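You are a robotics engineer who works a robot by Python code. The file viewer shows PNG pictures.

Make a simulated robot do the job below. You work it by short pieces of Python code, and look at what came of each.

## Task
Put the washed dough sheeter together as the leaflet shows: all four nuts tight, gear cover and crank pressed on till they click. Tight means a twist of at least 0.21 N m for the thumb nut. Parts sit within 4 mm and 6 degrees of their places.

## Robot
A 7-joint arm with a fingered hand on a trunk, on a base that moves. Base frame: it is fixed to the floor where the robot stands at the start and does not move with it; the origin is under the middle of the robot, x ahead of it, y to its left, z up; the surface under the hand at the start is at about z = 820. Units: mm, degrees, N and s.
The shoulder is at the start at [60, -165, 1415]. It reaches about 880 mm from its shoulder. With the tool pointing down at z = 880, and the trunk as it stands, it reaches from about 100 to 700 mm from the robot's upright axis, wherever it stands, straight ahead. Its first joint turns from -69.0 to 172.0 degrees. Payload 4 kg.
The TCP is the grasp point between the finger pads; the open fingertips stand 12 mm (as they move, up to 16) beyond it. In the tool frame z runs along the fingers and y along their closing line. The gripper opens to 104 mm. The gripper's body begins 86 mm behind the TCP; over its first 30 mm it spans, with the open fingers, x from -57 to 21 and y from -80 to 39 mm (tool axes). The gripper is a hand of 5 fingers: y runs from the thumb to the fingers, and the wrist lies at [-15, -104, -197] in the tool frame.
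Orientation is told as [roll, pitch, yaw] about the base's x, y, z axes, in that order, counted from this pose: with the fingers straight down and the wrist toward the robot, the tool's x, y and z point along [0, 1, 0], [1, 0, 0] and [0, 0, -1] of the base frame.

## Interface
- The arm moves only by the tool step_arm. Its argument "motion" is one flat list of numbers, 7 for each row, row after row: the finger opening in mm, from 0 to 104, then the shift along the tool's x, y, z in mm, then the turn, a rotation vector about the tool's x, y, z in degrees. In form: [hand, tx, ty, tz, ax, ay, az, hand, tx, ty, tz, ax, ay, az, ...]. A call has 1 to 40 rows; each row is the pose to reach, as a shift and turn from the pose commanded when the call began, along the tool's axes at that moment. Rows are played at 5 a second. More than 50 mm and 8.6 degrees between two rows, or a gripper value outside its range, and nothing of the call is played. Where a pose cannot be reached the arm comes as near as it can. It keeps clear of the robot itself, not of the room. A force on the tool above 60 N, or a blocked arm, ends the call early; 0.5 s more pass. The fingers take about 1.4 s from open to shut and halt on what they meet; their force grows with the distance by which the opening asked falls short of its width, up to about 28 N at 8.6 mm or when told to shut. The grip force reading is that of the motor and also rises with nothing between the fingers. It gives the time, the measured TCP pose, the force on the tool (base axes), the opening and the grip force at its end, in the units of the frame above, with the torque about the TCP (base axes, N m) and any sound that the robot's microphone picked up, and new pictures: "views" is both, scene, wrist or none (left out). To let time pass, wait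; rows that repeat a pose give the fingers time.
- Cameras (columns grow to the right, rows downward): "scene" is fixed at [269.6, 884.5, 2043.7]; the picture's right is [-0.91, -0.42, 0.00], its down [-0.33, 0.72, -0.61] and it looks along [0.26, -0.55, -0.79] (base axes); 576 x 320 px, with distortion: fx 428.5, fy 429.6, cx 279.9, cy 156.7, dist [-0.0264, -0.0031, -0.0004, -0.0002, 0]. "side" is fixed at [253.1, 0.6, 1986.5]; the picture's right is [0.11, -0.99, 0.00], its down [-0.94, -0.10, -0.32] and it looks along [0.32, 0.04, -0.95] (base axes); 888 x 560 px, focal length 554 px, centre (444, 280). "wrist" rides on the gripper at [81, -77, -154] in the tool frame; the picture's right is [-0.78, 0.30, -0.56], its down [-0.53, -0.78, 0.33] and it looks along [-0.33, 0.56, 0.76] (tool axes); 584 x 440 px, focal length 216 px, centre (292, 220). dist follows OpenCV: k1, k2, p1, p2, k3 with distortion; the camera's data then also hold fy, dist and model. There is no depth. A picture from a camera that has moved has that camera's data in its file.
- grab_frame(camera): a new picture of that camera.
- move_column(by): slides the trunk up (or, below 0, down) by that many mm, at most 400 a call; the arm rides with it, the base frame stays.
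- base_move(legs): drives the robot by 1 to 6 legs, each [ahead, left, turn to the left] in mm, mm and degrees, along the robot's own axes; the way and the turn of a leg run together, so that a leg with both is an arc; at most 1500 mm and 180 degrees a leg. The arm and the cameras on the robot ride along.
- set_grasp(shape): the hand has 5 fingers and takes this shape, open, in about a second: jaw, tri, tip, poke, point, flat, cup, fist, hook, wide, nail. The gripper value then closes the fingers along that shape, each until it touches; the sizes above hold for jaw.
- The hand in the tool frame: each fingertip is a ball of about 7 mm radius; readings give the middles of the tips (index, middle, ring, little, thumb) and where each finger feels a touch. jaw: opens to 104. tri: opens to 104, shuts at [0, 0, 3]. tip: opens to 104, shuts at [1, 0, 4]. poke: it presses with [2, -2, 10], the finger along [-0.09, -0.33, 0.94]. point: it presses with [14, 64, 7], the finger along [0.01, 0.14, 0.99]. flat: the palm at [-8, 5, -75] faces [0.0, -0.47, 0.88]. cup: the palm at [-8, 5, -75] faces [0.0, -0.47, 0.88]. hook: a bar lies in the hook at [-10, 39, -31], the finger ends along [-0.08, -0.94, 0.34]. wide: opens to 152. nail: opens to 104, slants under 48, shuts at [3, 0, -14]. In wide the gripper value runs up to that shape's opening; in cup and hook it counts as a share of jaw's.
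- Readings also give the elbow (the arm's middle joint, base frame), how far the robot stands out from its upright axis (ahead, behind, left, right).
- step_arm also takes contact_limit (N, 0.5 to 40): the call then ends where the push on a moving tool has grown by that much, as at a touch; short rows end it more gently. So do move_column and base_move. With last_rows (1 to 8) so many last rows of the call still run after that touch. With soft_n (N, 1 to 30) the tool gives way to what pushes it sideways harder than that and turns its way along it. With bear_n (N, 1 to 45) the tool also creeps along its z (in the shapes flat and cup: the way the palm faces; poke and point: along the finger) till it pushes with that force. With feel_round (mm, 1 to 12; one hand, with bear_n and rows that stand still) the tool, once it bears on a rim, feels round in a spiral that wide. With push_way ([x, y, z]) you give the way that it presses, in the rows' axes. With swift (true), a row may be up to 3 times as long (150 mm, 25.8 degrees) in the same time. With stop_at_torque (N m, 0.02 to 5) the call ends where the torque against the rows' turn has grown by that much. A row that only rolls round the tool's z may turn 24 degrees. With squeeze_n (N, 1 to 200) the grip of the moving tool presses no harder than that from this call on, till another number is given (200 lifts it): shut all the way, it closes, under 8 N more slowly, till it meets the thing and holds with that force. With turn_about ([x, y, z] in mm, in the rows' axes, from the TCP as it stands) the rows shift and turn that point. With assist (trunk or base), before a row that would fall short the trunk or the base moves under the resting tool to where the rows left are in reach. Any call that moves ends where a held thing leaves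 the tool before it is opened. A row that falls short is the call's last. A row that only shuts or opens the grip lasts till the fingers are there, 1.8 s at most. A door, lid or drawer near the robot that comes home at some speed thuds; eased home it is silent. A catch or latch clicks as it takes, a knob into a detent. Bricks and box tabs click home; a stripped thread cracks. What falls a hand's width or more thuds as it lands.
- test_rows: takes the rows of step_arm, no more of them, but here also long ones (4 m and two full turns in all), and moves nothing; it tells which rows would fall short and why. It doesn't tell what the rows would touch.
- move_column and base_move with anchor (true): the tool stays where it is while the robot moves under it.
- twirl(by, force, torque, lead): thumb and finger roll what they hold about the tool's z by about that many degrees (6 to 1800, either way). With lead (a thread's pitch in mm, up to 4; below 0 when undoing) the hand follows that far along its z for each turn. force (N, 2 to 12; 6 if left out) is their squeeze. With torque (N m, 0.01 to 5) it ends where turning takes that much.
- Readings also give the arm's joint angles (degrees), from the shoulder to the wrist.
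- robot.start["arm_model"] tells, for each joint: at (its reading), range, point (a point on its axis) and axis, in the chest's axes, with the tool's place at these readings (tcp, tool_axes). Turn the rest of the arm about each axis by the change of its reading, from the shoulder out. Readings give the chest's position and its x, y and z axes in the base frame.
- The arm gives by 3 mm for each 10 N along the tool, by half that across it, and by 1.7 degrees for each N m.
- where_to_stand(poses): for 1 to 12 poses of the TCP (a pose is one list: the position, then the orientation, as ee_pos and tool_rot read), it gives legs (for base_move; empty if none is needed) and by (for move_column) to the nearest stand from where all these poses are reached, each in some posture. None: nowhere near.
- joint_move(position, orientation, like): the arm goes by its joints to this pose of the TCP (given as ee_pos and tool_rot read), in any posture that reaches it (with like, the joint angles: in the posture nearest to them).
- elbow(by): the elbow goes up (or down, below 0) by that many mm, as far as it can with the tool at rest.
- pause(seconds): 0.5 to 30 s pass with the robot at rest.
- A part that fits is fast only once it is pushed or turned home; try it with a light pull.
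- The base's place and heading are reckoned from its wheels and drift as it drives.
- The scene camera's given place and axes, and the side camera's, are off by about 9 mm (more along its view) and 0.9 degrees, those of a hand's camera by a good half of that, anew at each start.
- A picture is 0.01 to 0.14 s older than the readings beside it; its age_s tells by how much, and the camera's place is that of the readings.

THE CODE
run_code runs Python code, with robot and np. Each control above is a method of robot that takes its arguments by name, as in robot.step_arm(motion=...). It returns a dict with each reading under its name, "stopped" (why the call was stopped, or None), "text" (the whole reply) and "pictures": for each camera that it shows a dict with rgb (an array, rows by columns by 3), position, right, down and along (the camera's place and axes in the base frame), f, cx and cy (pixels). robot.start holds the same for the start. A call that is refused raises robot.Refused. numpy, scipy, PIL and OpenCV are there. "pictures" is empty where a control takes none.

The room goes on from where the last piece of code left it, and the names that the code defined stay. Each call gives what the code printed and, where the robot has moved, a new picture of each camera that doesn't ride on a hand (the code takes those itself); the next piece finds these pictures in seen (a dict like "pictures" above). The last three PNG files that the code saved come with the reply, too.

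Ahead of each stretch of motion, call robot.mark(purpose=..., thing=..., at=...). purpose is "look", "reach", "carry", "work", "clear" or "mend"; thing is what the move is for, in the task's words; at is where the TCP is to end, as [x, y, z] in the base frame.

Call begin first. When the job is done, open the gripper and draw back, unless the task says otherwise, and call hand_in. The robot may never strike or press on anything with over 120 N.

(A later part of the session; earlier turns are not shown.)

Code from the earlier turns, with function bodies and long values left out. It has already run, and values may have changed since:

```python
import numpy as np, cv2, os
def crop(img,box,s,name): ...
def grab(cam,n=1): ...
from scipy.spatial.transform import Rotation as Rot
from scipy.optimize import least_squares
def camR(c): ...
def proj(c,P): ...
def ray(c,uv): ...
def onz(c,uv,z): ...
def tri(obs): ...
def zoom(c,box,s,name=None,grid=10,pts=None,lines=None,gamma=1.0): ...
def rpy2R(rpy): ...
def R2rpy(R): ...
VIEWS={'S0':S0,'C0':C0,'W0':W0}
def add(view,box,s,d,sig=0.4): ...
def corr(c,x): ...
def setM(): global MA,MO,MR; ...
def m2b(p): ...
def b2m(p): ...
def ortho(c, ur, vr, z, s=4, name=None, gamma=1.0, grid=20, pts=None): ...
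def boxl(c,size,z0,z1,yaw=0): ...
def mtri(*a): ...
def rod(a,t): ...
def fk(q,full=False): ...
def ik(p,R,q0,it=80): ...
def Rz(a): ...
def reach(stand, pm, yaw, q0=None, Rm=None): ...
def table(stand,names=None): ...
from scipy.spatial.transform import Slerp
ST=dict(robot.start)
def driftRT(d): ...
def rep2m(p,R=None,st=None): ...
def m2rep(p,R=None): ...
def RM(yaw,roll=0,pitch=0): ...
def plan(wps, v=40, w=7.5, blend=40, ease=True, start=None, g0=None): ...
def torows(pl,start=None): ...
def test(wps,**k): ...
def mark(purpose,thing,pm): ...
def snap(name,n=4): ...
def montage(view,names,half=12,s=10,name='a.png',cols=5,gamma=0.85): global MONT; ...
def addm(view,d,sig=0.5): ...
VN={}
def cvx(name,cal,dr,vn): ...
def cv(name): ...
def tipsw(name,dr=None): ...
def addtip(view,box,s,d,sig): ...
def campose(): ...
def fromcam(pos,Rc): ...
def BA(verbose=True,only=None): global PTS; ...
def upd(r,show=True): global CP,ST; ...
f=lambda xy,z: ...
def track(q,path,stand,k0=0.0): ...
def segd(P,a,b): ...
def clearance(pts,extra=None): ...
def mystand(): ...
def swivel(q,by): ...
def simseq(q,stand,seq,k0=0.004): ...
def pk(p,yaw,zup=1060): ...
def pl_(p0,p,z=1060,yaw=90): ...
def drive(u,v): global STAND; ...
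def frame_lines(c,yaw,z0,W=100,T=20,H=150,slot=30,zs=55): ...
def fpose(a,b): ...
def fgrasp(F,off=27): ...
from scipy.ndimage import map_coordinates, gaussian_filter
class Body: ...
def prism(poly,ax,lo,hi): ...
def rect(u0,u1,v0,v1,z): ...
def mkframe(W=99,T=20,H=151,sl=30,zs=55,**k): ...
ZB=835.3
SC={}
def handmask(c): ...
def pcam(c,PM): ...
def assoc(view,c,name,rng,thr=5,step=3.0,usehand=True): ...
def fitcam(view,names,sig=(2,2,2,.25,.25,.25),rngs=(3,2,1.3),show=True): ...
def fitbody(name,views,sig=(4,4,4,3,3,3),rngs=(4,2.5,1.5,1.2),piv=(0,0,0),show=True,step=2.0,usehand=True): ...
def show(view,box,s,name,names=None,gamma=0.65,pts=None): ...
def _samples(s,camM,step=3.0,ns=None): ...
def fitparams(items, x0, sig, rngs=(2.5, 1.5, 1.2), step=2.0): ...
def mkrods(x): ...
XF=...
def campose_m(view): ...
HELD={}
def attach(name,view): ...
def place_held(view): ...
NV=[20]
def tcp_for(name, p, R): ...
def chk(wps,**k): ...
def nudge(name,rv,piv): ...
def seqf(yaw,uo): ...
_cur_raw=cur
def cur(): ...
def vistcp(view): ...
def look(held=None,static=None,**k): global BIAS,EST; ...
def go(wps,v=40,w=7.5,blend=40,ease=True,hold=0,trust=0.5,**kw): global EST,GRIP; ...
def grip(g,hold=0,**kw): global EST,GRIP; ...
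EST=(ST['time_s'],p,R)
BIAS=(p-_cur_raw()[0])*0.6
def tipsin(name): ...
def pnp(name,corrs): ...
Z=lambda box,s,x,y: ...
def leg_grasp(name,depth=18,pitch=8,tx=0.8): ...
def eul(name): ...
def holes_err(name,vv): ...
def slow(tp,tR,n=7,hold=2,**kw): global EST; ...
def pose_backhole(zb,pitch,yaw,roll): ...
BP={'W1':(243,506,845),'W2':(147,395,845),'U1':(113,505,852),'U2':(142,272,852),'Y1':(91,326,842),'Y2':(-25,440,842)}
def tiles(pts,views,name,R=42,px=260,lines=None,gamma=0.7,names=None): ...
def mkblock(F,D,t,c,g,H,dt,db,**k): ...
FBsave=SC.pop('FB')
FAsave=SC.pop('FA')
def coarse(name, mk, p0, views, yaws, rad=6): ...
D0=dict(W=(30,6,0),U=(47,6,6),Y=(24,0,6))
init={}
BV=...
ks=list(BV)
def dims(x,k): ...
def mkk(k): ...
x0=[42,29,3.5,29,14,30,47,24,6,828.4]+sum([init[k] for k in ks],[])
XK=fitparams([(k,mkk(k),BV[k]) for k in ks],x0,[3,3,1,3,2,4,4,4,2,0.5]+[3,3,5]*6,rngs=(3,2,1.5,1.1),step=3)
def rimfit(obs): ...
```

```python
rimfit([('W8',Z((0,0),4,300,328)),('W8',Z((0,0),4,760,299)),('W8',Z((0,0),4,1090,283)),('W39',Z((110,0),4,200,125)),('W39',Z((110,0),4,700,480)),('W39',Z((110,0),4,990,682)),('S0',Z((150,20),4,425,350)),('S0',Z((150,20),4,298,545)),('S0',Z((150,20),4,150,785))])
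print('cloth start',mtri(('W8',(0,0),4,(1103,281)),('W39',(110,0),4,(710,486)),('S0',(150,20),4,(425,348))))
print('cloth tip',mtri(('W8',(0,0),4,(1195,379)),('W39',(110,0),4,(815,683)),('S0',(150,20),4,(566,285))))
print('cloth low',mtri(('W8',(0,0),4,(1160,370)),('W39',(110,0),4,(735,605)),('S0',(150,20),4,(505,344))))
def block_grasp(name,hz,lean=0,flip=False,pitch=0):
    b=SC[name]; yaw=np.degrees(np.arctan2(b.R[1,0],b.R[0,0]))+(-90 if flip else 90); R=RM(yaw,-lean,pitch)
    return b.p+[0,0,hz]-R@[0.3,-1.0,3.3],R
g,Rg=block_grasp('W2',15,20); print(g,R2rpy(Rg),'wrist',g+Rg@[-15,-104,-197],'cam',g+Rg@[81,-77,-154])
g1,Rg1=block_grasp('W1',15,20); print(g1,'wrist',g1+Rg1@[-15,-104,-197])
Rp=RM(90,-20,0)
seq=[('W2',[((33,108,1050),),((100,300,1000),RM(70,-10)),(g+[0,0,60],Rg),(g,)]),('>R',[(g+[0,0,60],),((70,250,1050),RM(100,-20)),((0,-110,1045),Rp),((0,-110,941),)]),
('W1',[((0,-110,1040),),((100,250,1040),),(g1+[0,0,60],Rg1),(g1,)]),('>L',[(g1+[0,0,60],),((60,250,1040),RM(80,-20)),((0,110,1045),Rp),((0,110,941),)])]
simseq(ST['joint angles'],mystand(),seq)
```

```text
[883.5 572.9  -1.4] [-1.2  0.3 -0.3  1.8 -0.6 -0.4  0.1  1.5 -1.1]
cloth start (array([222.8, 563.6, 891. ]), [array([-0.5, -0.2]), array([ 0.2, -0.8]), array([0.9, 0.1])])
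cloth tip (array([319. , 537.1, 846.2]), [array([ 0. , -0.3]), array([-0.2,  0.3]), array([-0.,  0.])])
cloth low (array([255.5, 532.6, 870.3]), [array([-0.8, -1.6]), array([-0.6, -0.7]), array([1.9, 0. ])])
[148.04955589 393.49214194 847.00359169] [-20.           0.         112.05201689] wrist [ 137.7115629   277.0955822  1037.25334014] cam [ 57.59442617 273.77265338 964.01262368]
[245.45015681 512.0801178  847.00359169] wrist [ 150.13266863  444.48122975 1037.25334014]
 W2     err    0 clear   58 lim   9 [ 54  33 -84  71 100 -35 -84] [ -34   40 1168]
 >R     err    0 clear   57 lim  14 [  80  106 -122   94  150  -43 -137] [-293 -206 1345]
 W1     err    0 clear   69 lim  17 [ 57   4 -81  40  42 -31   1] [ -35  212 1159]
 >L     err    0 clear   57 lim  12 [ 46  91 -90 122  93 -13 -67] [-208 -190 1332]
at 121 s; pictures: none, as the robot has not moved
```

```python
mark('clear','second side frame',(33,108,1050))
grip(45)
HELD.clear(); SC['FB'].p=np.array([-0.1,109.8,ZB+0.4]); SC['FB'].R=np.eye(3); SC['FA'].p[2]=ZB+0.4
p0=cur()[0]
go([(p0+[0,0,60],None,48),((55,170,1055),RM(20,-3,5),60)],blend=25)
mark('reach','first white bearing block',g)
upd(robot.set_grasp(shape='tri')); GRIP=104
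wps=[((110,320,980),RM(80,-14),55),(g+[0,0,55],Rg,48),(g+[0,0,32],Rg,48)]
chk(wps); go(wps,hold=1)
STATIC=['base','rods','matL','leaf','U1','U2','Y1','Y2','W1']
v=look(); fitbody('W2',[v],sig=(2,2,.7,.3,.3,3),rngs=(3,2,1.2)); tipsin('W2')
show(v,(0,0,584,440),2.4,'a.png')
```

```text
t 123.1 stop None | M [ 33.5 107.7 971.4] [ 0.2  8.3 -0.2] F [-0.6  0.9  0.1] T [0.   0.03 0.04] gap 45.3 gf 0.0 q [ 54  83 -86 130  34 -62  82] elb [-173 -171 1305] {'mean force': [-0.37, -0.54, -0.7]}
t 125.0 stop None | M [  55.   171.9 1055.2] [-3.3  5.  19.9] F [ 0.1  0.  -0.3] T [-0.03 -0.01 -0.01] gap 60.2 gf 0.0 q [ 63  77 -78 134  47 -68  59] elb [-140 -155 1300] {}
t 125.9 stop None | M [  54.9  172.  1054.9] [-3.3  5.  19.8] F [ 0.6 -0.   0. ] T [-0.01  0.02 -0.01] gap 101.1 gf 0.0 q [ 63  77 -78 134  47 -68  59] elb [-140 -155 1300] {}
rows 15 err 0 clear 80 lim 11 [ 58  36 -86  76  99 -36 -79] | every row is in reach
t 129.3 stop None | M [147.1 393.  879.8] [-19.9  -0.  112. ] F [-0.  -0.6  0.5] T [0.01 0.02 0.02] gap 48.9 gf 0.0 q [ 60  36 -90  77 101 -34 -79] elb [ -21   26 1198] {}
W53 cam [-1.55 -1.1   1.12 -0.14 -0.52  0.57] n 320 med 0.41
  vis TCP [147.2 392.9 878.2] [-2.0590e+01 -1.0000e-01  1.1243e+02] vis-read [-1.1  1.4 -0.9]
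W2 p [148.64 394.87 827.57] rpy [ 0.04 -0.08 25.74] n 138 med 0.31 sd [0.95 1.4  1.71 0.39 0.36 0.87]
tips in W2 [[-6.8, 30.0, 44.7], [9.6, 29.3, 50.6], [1.3, -8.1, 111.8], [9.8, -8.6, 121.8], [-3.5, -32.7, 47.9]] touch []
at 129 s; pictures: scene, side, a.png
```

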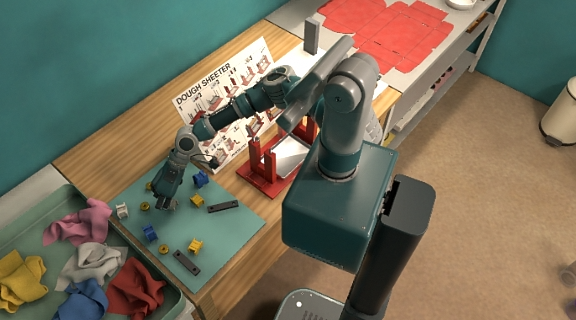

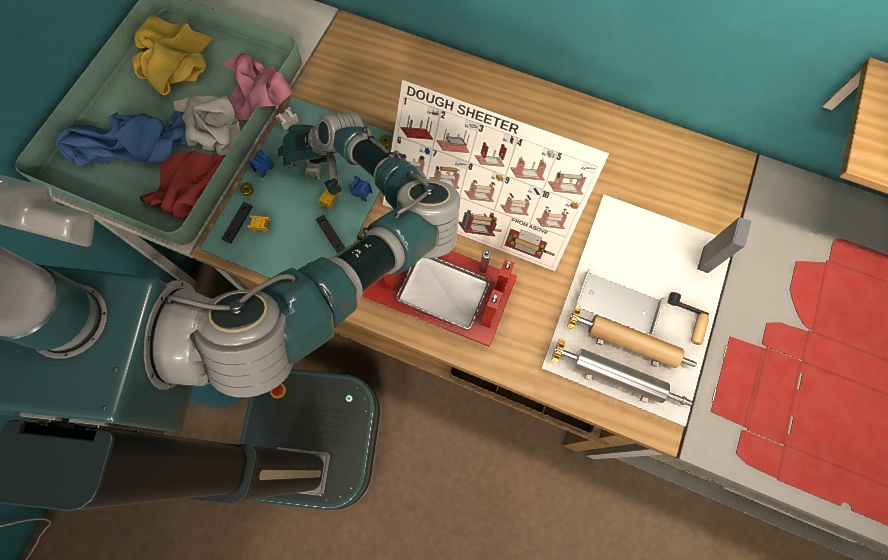

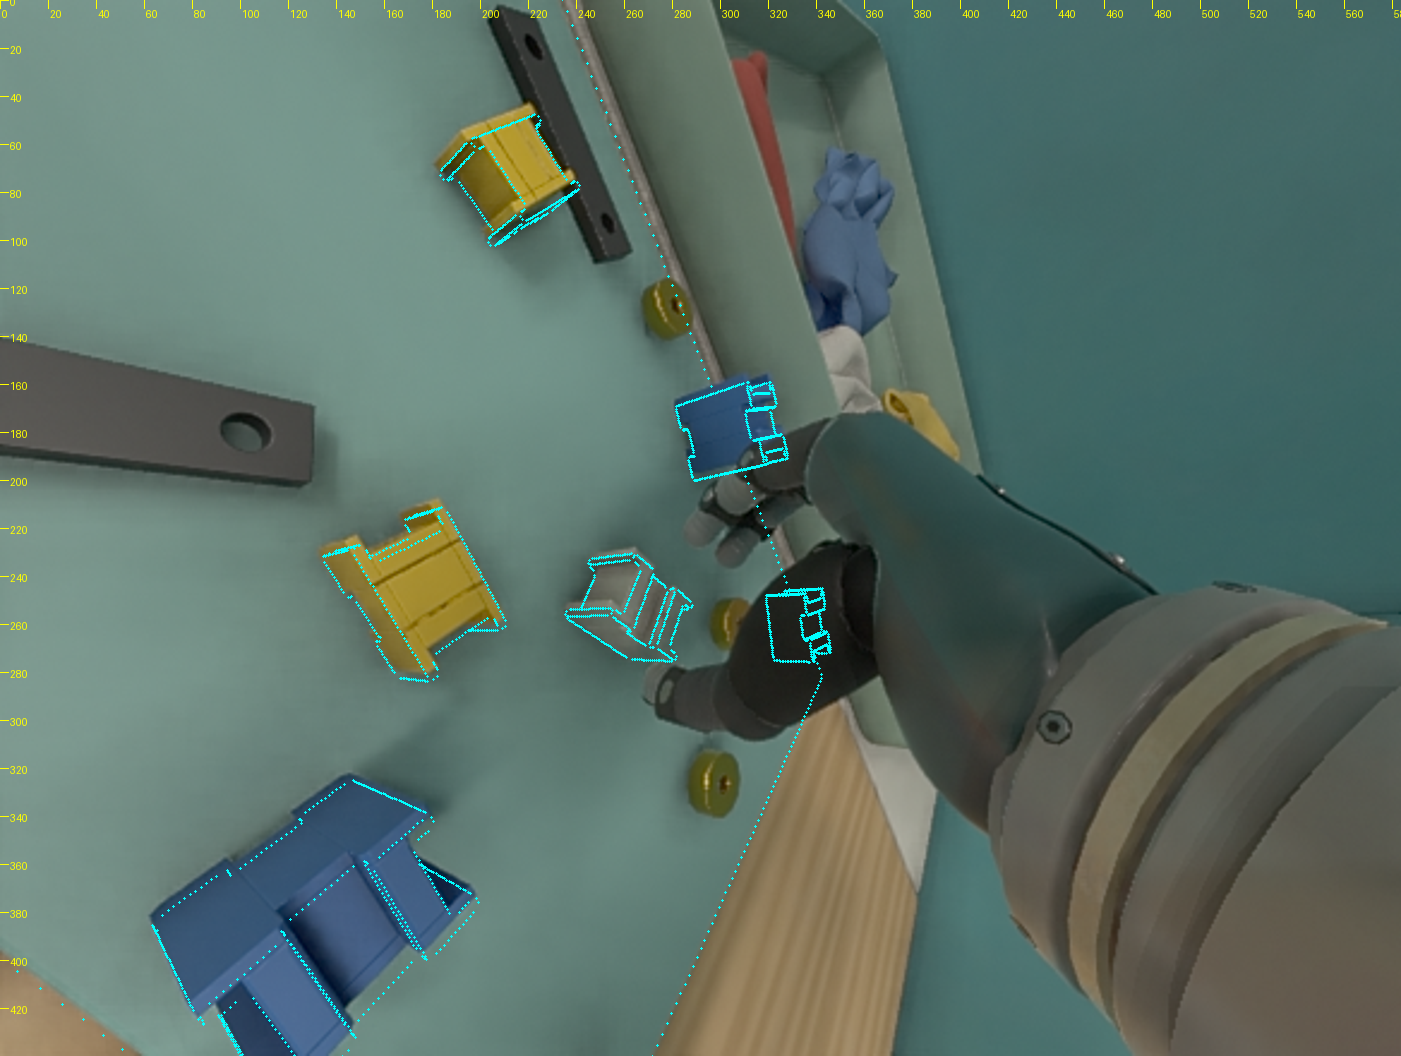

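```python
def gmap(V):
    if 'gm' not in V:
        g=gaussian_filter(255*(V['f32']/255)**0.6,(0.7,0.7,0)); V['gm']=np.sqrt(np.sqrt((np.gradient(g,axis=0)**2+np.gradient(g,axis=1)**2).sum(2)))
    return V['gm']
def vispts(view,c,names,step=4):
    V=VIEWS[view]; cm=b2m(c['position']); out=[]
    if view[0]=='W' and 'mask' not in V: V['mask']=handmask(V)
    for k in names:
        b=SC[k]; Q,_=b.samples(cm,step); PM=Q@b.R.T+b.p; ok=(m2b(PM)-c['position'])@c['along']>25
        for o in SC.values(): ok&=~o.hides(cm,PM)
        out.append(PM[ok])
    PM=np.vstack(out); q=pcam(c,PM); H,Wd=V['rgb'].shape[:2]; ok=(q[:,0]>6)&(q[:,0]<Wd-6)&(q[:,1]>6)&(q[:,1]<H-6)
    if 'mask' in V: ok[ok]&=V['mask'][q[ok,1].astype(int),q[ok,0].astype(int)]==0
    return PM[ok]
def coarsecam(view,names,rad=4.2):
    c=cv(view); PM=vispts(view,c,names); G=gmap(VIEWS[view]); Rc=camR(c); q0=(m2b(PM)-c['position'])@Rc.T; best=(-1,None)
    for dx in np.arange(-rad,rad+.1,.7):
        for dy in np.arange(-rad,rad+.1,.7):
            for dz in np.arange(-rad,rad+.1,1.4):
                q=q0-[dx,dy,dz]; s=map_coordinates(G,[216*q[:,1]/q[:,2]+219.5,216*q[:,0]/q[:,2]+291.5],order=1).mean()*(1-0.0015*(dx*dx+dy*dy+dz*dz))
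                if s>best[0]: best=(s,[dx,dy,dz,0,0,0])
    VN[view]=VN[view]+best[1]
def relook(v,held=None,static=None,**k):
    global EST,BIAS
    VN[v]=np.r_[camR(VIEWS[v])@MR@BIAS*0.5,0,0,0]; place_held(v); coarsecam(v,static or STATIC); place_held(v); fitcam(v,static or STATIC,sig=(3,3,3,.15,.15,.15),rngs=(2,1.5,1.2)); place_held(v)
    p,R=vistcp(v); d=p-_cur_raw()[0]; BIAS=0.4*BIAS+0.6*d; EST=(ST['time_s'],p,R); print('  vis TCP',np.round(p,1),np.round(R2rpy(R),2).tolist(),'vis-read',np.round(d,1))
    if held: fitbody(held,[v],**k); attach(held,v)
    return v
def look(held=None,static=None,**k):
    NV[0]+=1; v='W%d'%NV[0]; snap(v); return relook(v,held,static,**k)
np.set_printoptions(suppress=True,linewidth=200)
SC['W2'].p=np.array([149.2,392.9,828.8]); SC['W2'].R=Rz(22.05)
relook(v,static=STATIC+['W2'])
for k in('U2','Y1','Y2','U1','W2'): BV[k]=BV[k]+[v]
FBsave=SC.pop('FB'); FAsave=SC.pop('FA')
def dims(x,k): 
    F,D,t,c,g,Hw,Hu,Hy,dg=x[:9]; return (F,D,t,c,g)+dict(W=(Hw,dg,0),U=(Hu,dg,x[-1]),Y=(Hy,0,x[-1]))[k[0]]
x0=np.r_[XK,5]; x0[5:10]=[27.2,45.7,21,5,828.8]
XK=fitparams([(k,mkk(k),BV[k]) for k in ks],x0,[3,3,1,3,2,4,4,4,2,0.3]+[3,3,5]*6+[2],rngs=(2,1.5,1.1),step=3)
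SC['FB']=FBsave; SC['FA']=FAsave
relook(v,static=STATIC+['W2']); tipsin('W2')
show(v,(40,190,340,440),4.5,'a.png')
```

```text
W53 cam [ 1.06  1.46  2.35  0.08 -0.02  0.07] n 597 med 0.26
  vis TCP [150.7 392.4 877.6] [-20.0, 0.04, 112.02] vis-read [ 2.4  0.9 -1.5]
x [41.63, 27.66, 3.22, 30.01, 15.33, 26.18, 44.98, 20.3, 6.45, 829.51, 245.9, 511.17, -27.46, 149.19, 392.98, 22.05, 110.77, 504.65, -15.76, 139.37, 266.16, 82.97, 93.04, 327.63, -3.5, -21.67, 442.22, 105.97, 5.3] 
 sd [0.09, 0.09, 0.08, 0.12, 0.15, 0.27, 0.27, 0.26, 0.25, 0.22, 0.18, 0.22, 0.6, 0.11, 0.11, 0.27, 0.1, 0.14, 0.36, 0.08, 0.04, 0.17, 0.09, 0.08, 0.23, 0.09, 0.11, 0.26, 0.43] n 5588 med 0.24
W53 cam [ 1.07  1.55  2.33  0.06 -0.03  0.05] n 600 med 0.21
  vis TCP [150.7 392.4 877.6] [-19.99, 0.01, 112.03] vis-read [ 2.4  0.9 -1.5]
tips in W2 [[-5.4, 29.7, 42.2], [11.1, 29.9, 48.0], [5.5, -7.9, 109.3], [14.1, -7.9, 119.1], [1.5, -32.7, 45.4]] touch []
at 129 s; pictures: a.png
```

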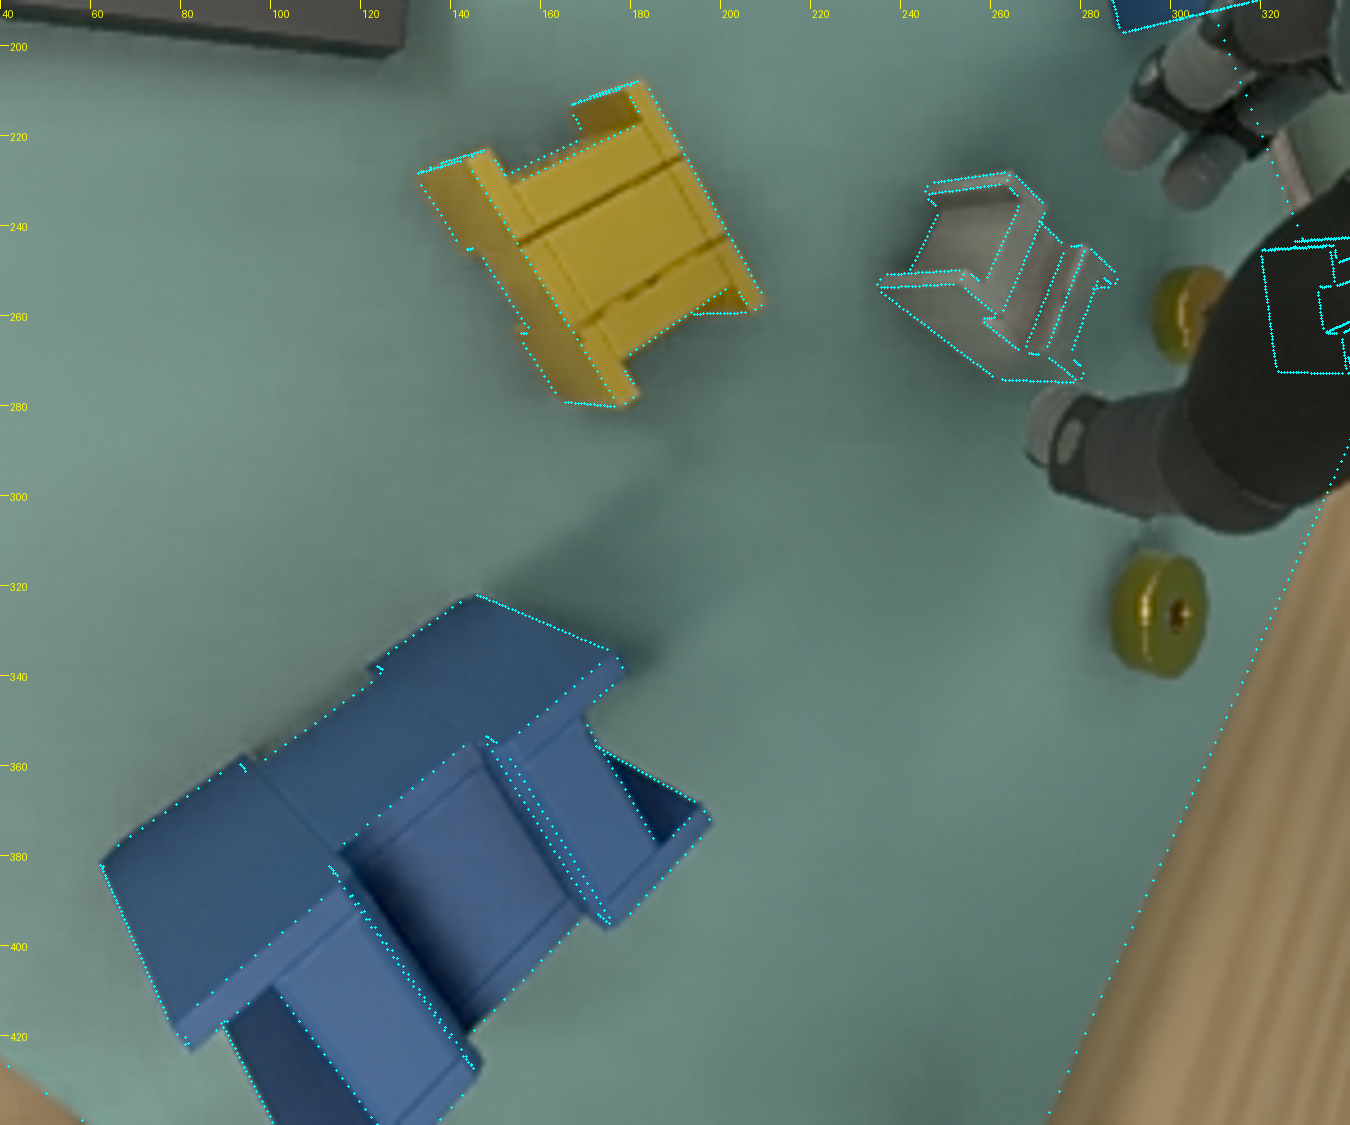

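```python
TOFF=np.array([0.5,1.1,0])
_vistcp=vistcp
def vistcp(view):
    p,R=_vistcp(view); return p+R@TOFF,R
p,R=vistcp(v); EST=(ST['time_s'],p,R); BIAS=p-_cur_raw()[0]
g,Rg=block_grasp('W2',13.5,20)
go([(g,Rg,46)],v=12)
grip(0,squeeze_n=12); print(ST['fingertips'])
v=look(static=STATIC); fitbody('W2',[v],sig=(2,2,1,2,2,4),rngs=(3,2,1.2)); attach('W2',v); tipsin('W2')
show(v,(230,200,340,310),9,'a.png',['W2'])
```

```text
t 130.6 stop None | M [148.7 394.4 844.2] [-20.1  -0.  112. ] F [-0.7  0.4  0.4] T [ 0.04  0.02 -0.02] gap 47.3 gf 0.1 q [ 57  34 -90  72 104 -32 -84] elb [ -28   38 1179] {}
t 132.1 stop None | M [148.6 393.8 844.2] [-20.1  -0.  112.1] F [0.7 0.  0.4] T [ 0.03 -0.    0.02] gap 22.5 gf 12.4 q [ 57  34 -90  72 104 -32 -84] elb [ -28   38 1179] {'mean force': [-0.02, -0.04, 0.01], 'touch': [[8.9, 12.2, 4.3], [-9.0, 12.9, 3.9], None, None, [0.3, -15.3, 2.6]]}
[[9.8, 17.1, 4.6], [-8.7, 17.8, 3.7], [-25.1, -6.7, -58.0], [-35.6, -8.4, -63.9], [0.3, -20.0, 3.0]]
W54 cam [ 0.31  1.45  0.35  0.13  0.02 -0.05] n 395 med 0.25
  vis TCP [148.4 392.8 845.1] [-20.15, 0.04, 111.96] vis-read [ 1.3  0.8 -0.8]
W2 p [150.88 393.24 828.38] rpy [-0.67  1.13 23.69] n 118 med 0.27 sd [0.83 1.44 1.27 1.1  0.97 1.04]
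tips in W2 [[-9.7, 17.8, 9.1], [7.2, 17.9, 16.6], [-0.6, -7.1, 79.8], [7.0, -9.1, 89.1], [-2.6, -19.6, 13.6]] touch [[-9.1, 12.9, 9.6], [7.4, 13.0, 16.5], None, None, [-2.6, -14.9, 14.0]]
at 132 s; pictures: scene, side, a.png
```

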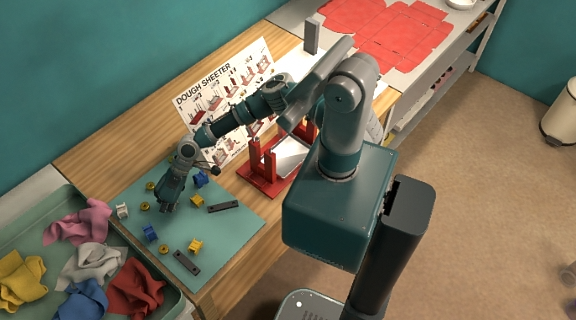

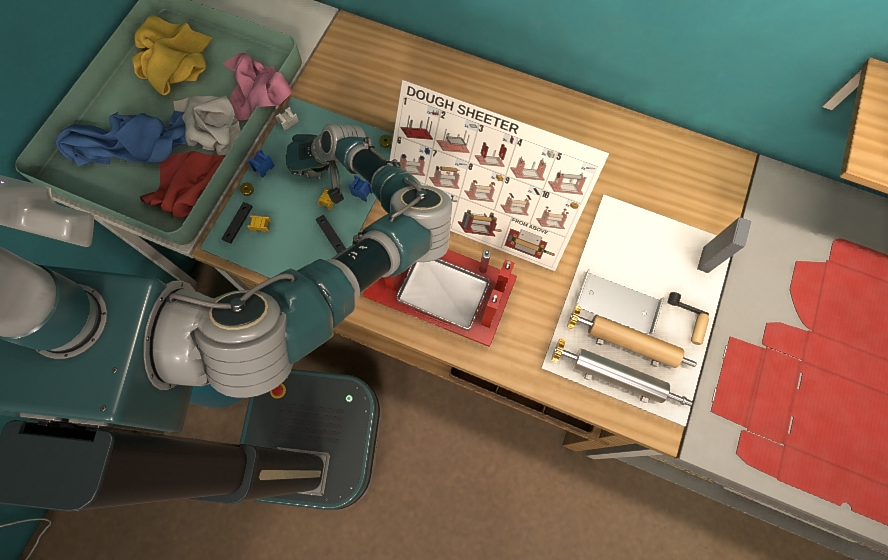

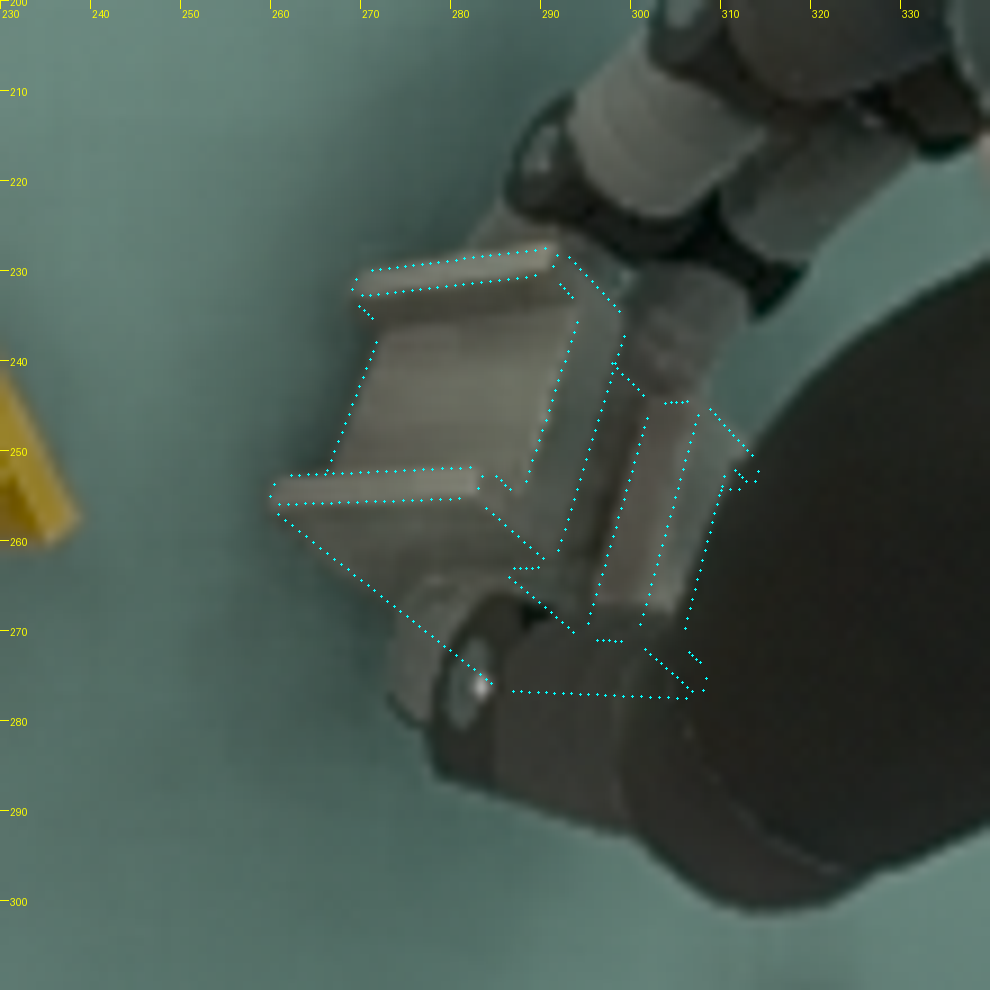

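```python
def onmat(name,v,z0=829.5):
    b=SC[name]; yaw=np.degrees(np.arctan2(b.R[1,0],b.R[0,0])); c=cv(v); cm=b2m(c['position']); d=b.p-cm
    b.p=cm+d*(z0-cm[2])/d[2]; b.R=Rz(yaw); fitbody(name,[v],sig=(2,2,.15,.2,.2,4),rngs=(2.5,1.5,1.2)); attach(name,v); tipsin(name)
onmat('W2',v)
ZF=ZB+0.4+XF[2]+0.3; print('frame top',ZF)
def Rxyz(a,b,c): return Rot.from_euler('xyz',[a,b,c],degrees=True).as_matrix()
tp,tR=tcp_for('W2',(0,-110.3,ZF+8),np.eye(3)); print(tp,R2rpy(tR))
mark('carry','first white bearing block',tp-[0,0,65])
p0=cur()[0]
wps=[(p0+[0,0,60],),((70,250,1055),RM(100,-20)),(tp+[0,20,42],tR),(tp,)]
chk(wps); go(wps,hold=2)
STM=['base','rods','leaf','FA','FB']
v=look('W2',static=STM,sig=(.7,.7,.7,1.5,1.5,1.5),rngs=(2,1.5,1.2),piv=(0,0,14)); tipsin('W2')
show(v,(0,0,584,440),2.4,'a.png'); show(v,(210,190,350,320),8,'b.png')
```

```text
W2 p [150.47 392.77 829.48] rpy [-0.04  0.03 23.94] n 117 med 0.2 sd [0.28 0.42 0.16 0.25 0.2  0.8 ]
tips in W2 [[-8.9, 18.2, 7.9], [8.2, 18.3, 15.2], [1.4, -6.0, 78.7], [9.2, -7.9, 87.9], [-1.8, -19.2, 12.7]] touch [[-8.3, 13.3, 8.5], [8.4, 13.4, 15.1], None, None, [-1.8, -14.5, 13.1]]
frame top 985.0231592530403
[  -1.87596731 -109.45148957 1008.66295087] [-20.18450265   0.00264858  88.02175398]
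rows 19 err 0 clear 73 lim 20 [  80  114 -110  101  139  -49 -123] | every row is in reach
t 137.3 stop None | M [   0.9 -107.4 1007.5] [-20.1  -0.1  88.3] F [-0.1 -0.3 -1.1] T [-0.01 -0.    0.02] gap 22.0 gf 12.5 q [  81  114 -110  102  136  -50 -120] elb [-345 -205 1354] {'mean force': [0.03, 0.01, -0.48], 'touch': [[8.6, 11.3, 4.4], [-10.2, 11.9, 3.5], None, None, [0.8, -14.9, 2.8]]}
W55 cam [-0.41 -1.91 -0.81  0.17 -0.33  0.01] n 767 med 0.27
  vis TCP [  -1.3 -106.6 1008.4] [-20.37, -0.27, 88.22] vis-read [-0.7  2.  -0.2]
W2 p [  -0.95 -109.18  992.68] rpy [-1.35  1.55 -1.27] n 120 med 0.3 sd [0.77 0.61 0.67 0.88 1.08 0.97]
tips in W2 [[-7.3, 18.7, 9.6], [7.8, 19.0, 14.9], [-1.7, -3.1, 85.7], [6.8, -6.4, 95.7], [-0.2, -17.7, 12.3]] touch [[-7.1, 13.8, 8.8], [10.0, 14.0, 16.7], None, None, [-0.7, -12.6, 12.5]]
at 137 s; pictures: scene, side, a.png, b.png
```

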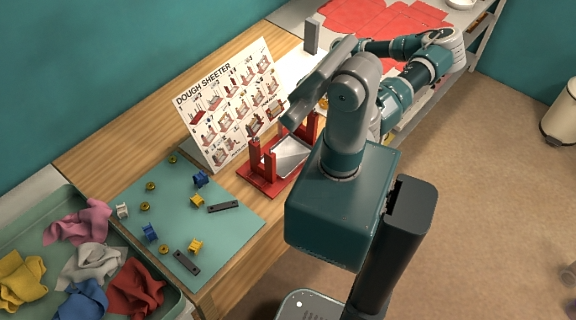

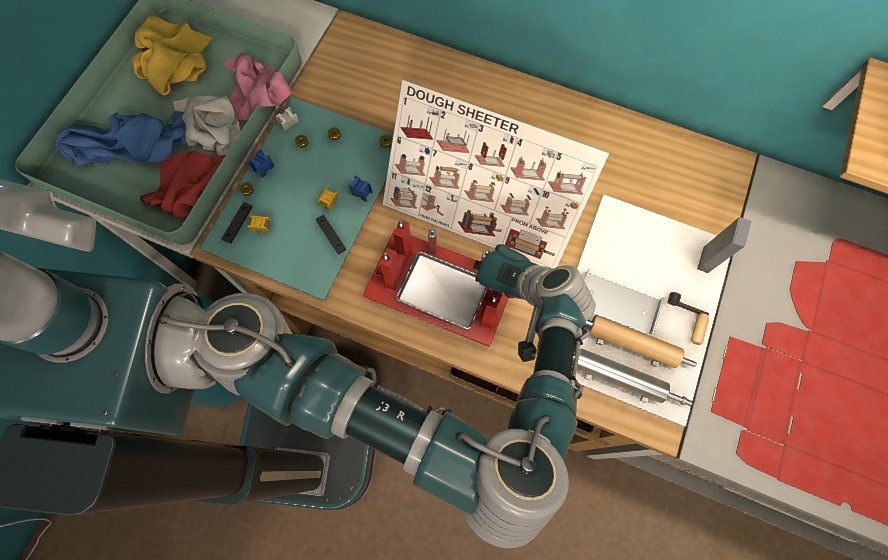

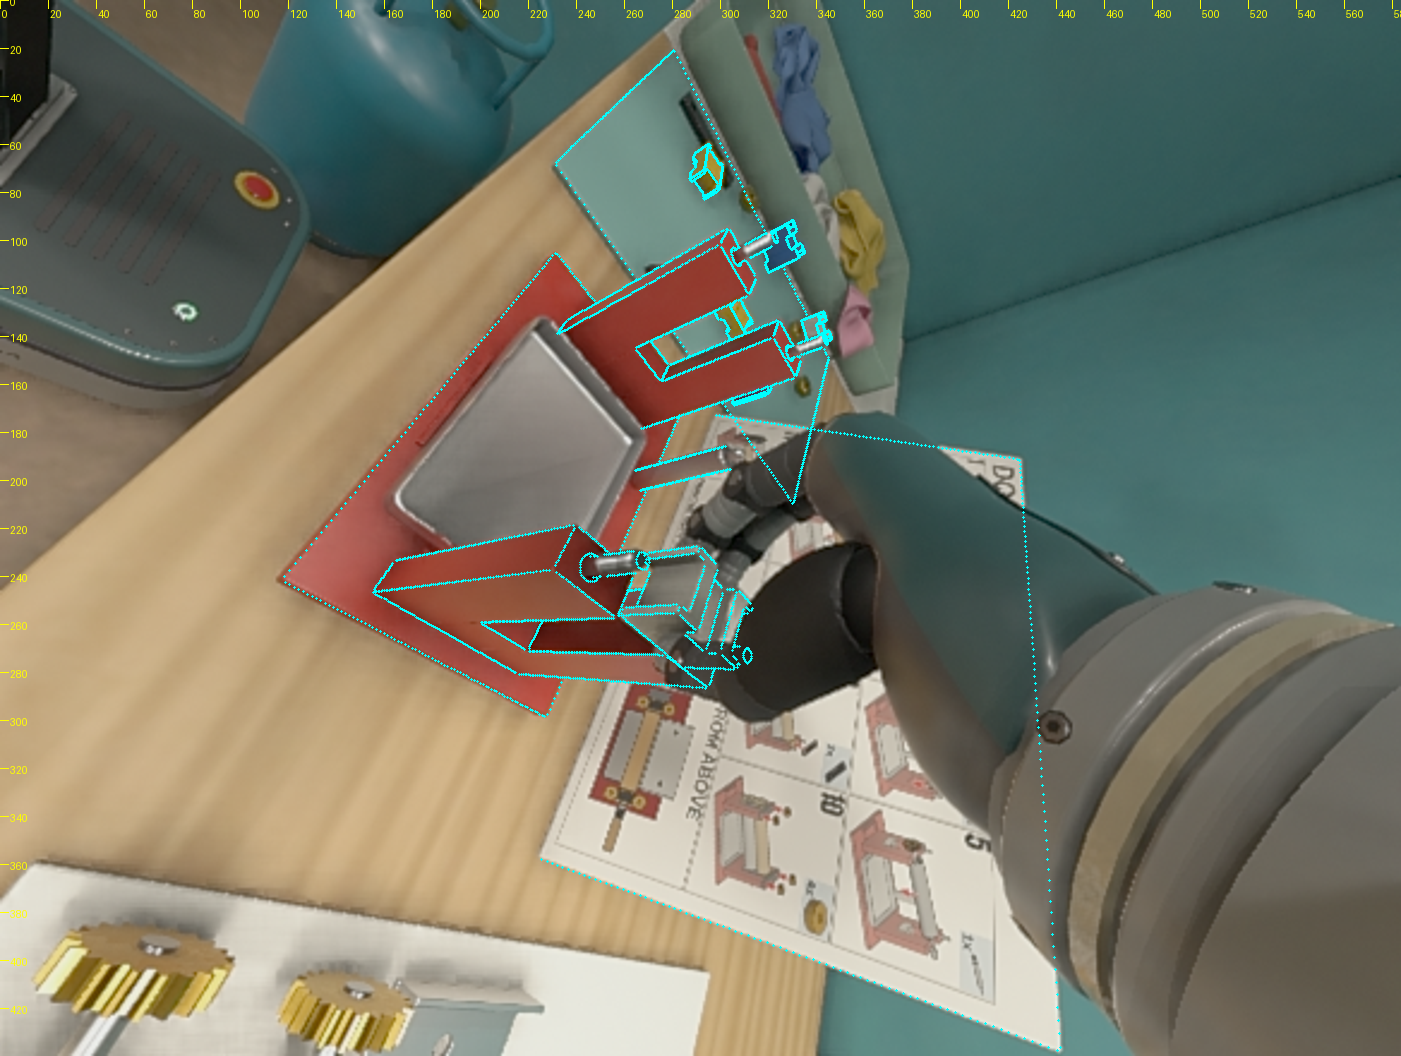

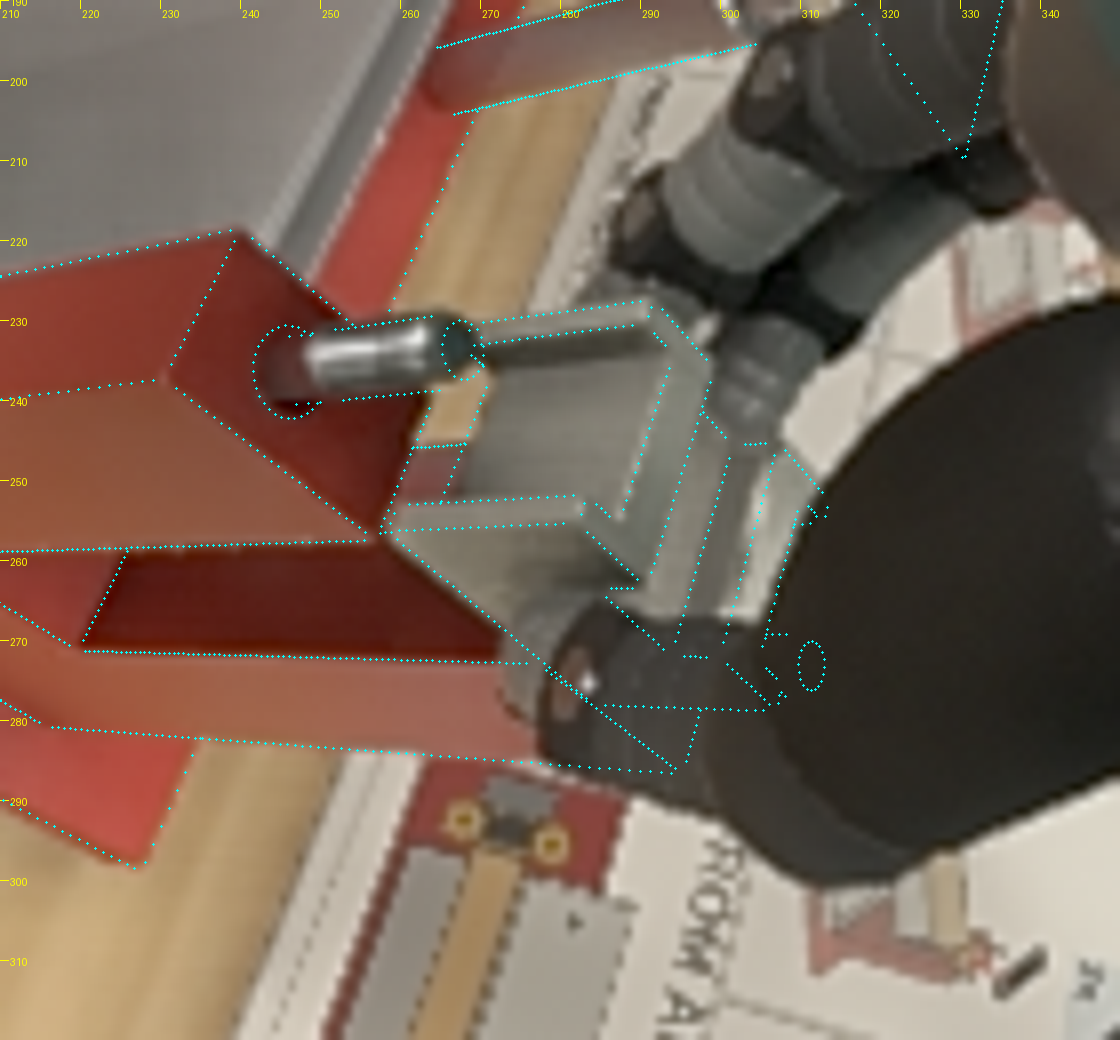

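```python
def framefit(v,fn):
    fitbody(fn,[v],sig=(1,1,.2,.2,.1,1),rngs=(2,1.5,1.2)); b=SC[fn]; return b.p+b.R@[0,0,149],np.degrees(np.arctan2(b.R[1,0],b.R[0,0]))
def tilt_in(name,top,yaw,depth=16,dz=2.6,off=2.6):
    Pc=np.array([15,-10.65,-0.6]); C=np.array([top[0],top[1],ZF+0.3])+Rz(yaw)@[15.75,-9.85,0]; Rt=Rz(yaw)@Rxyz(12,8,0)
    def at(d,R): return tcp_for(name,C+np.array(d)-R@Pc,R)
    Rh=Rz(yaw)@Rxyz(5,3.3,0); R1=Rz(yaw)
    keys=[(at((-off,-off,3),Rt),3),(at((-off,-off,-dz),Rt),2),(at((0.4,0.7,-dz-.2),Rt),2),(at((0.3,0.5,-dz+.3),Rh),2),(at((-0.1,0,-dz-.4),R1),2),(at((-0.75,-0.8,-depth),R1),3)]
    pl=[]; p0,R0_=cur()
    for (p,R),n in keys:
        sl=Slerp([0,1],Rot.from_matrix([R0_,R]))
        for t in np.arange(1,n+1)/n: pl.append((p0+(p-p0)*t,sl(t).as_matrix(),GRIP))
        p0,R0_=p,R
    return upd(robot.step_arm(motion=torows(pl),contact_limit=6))
fitcam(v,['base','rods','leaf','FB','matL'],sig=(3,3,3,.15,.15,.15),rngs=(1.5,1.2)); place_held(v); EST=(ST['time_s'],*vistcp(v))
top,fy=framefit(v,'FA'); print(top,fy,SC['W2'].p,eul('W2'))
nudge('W2',(0.6,-0.7,0.6),(0,0,14)); attach('W2',v)
r=tilt_in('W2',top,fy)
v=look('W2',static=STM,sig=(1,1,1,2,2,2),rngs=(2,1.5,1.2),piv=(0,0,14)); tipsin('W2')
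show(v,(210,190,350,320),8,'b.png',['W2','FA'])
```

```text
W55 cam [ 0.43 -1.75 -1.11  0.18 -0.2   0.03] n 613 med 0.3
FA p [  -0.03 -110.8   835.71] rpy [-0.14  0.18 -0.13] n 258 med 0.13 sd [0.37 0.25 0.2  0.13 0.16 0.24]
[   0.42593829 -110.43109398  984.70973978] -0.13235020399908715 [  -0.81436895 -109.41016126  993.15957815] [-1.44188389  1.64163665 -1.25629949]
t 140.6 stop None | M [  -0.5 -110.6  985.3] [-21.   -0.8  88.7] F [0.5 1.2 0.2] T [-0.02  0.01 -0.01] gap 22.0 gf 12.0 q [  83  113 -115   99  140  -48 -126] elb [-332 -207 1346] {'touch': [[8.8, 11.7, 3.9], [-9.5, 11.4, 4.1], None, None, [0.4, -14.9, 3.7]]}
W56 cam [ 1.79 -2.17 -0.7   0.22 -0.    0.11] n 729 med 0.26
  vis TCP [  -1.7 -110.1  986.9] [-21.11, -0.66, 88.49] vis-read [-1.1  2.2  1. ]
W2 p [  -1.64 -112.76  971.26] rpy [-1.5   0.19 -1.07] n 96 med 0.18 sd [1.   0.54 0.8  0.9  0.9  0.84]
tips in W2 [[-6.9, 19.5, 9.9], [8.5, 19.1, 14.9], [-0.3, -3.7, 85.6], [8.4, -7.1, 95.5], [-0.2, -17.9, 11.6]] touch [[-6.9, 14.3, 9.3], [10.3, 13.6, 15.8], None, None, [0.7, -12.5, 11.5]]
at 141 s; pictures: scene, side, b.png
```

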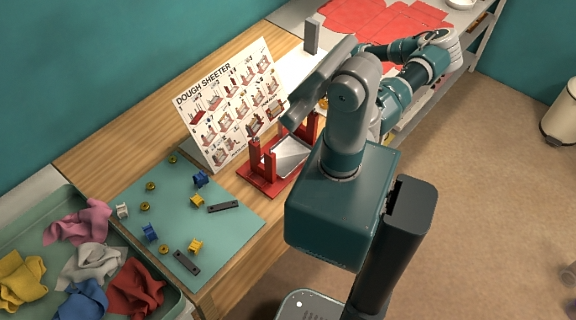

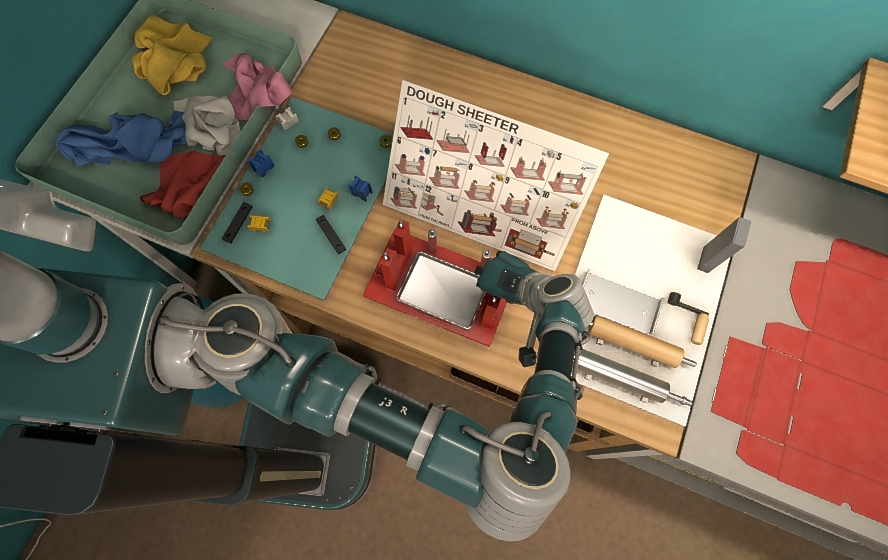

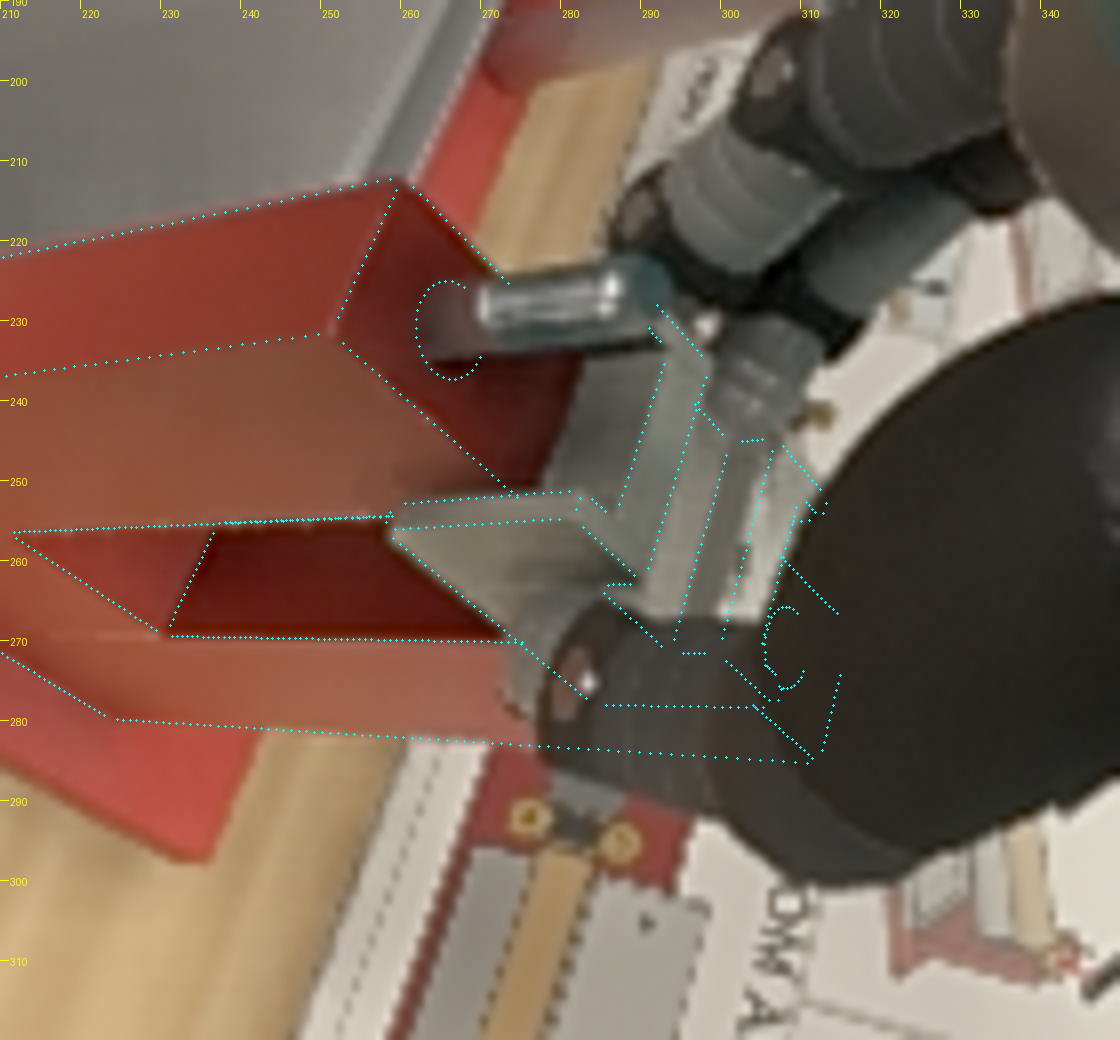

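```python
tp,tR=cur()
go([(tp+[0.8,0.8,-15],),((tp[0]+0.8,tp[1]+0.8,942),)],v=5,blend=0,ease=False,contact_limit=4)
v=look(static=STM)
show(v,(200,170,380,330),6,'b.png',['W2','FA'])
```

```text
t 143.2 stop stopped in row 9: the force on the tool changed by as much as was asked; the commanded pose now lies on the row's line, as far along as the tool got | M [  -0.5 -109.8  945.4] [-21.   -0.8  88.7] F [0.  0.5 0.6] T [-0.   -0.03 -0.01] gap 22.0 gf 12.0 q [  87  109 -125   95  145  -44 -133] elb [-311 -207 1333] {'touch': [[8.7, 11.8, 4.2], [-7.7, 11.8, 4.1], None, None, [0.9, -14.8, 2.5]], 'stopped in row 9': "the force on the tool changed by as much as was asked; the commanded pose now lies on the row's line, as far along as the tool got"}
W57 cam [ 1.3  -2.54 -0.95  0.18  0.1   0.09] n 629 med 0.26
  vis TCP [  -1.1 -109.5  945.3] [-21.07, -0.57, 88.48] vis-read [-1.1  2.2  0.3]
at 143 s; pictures: scene, side, b.png
```

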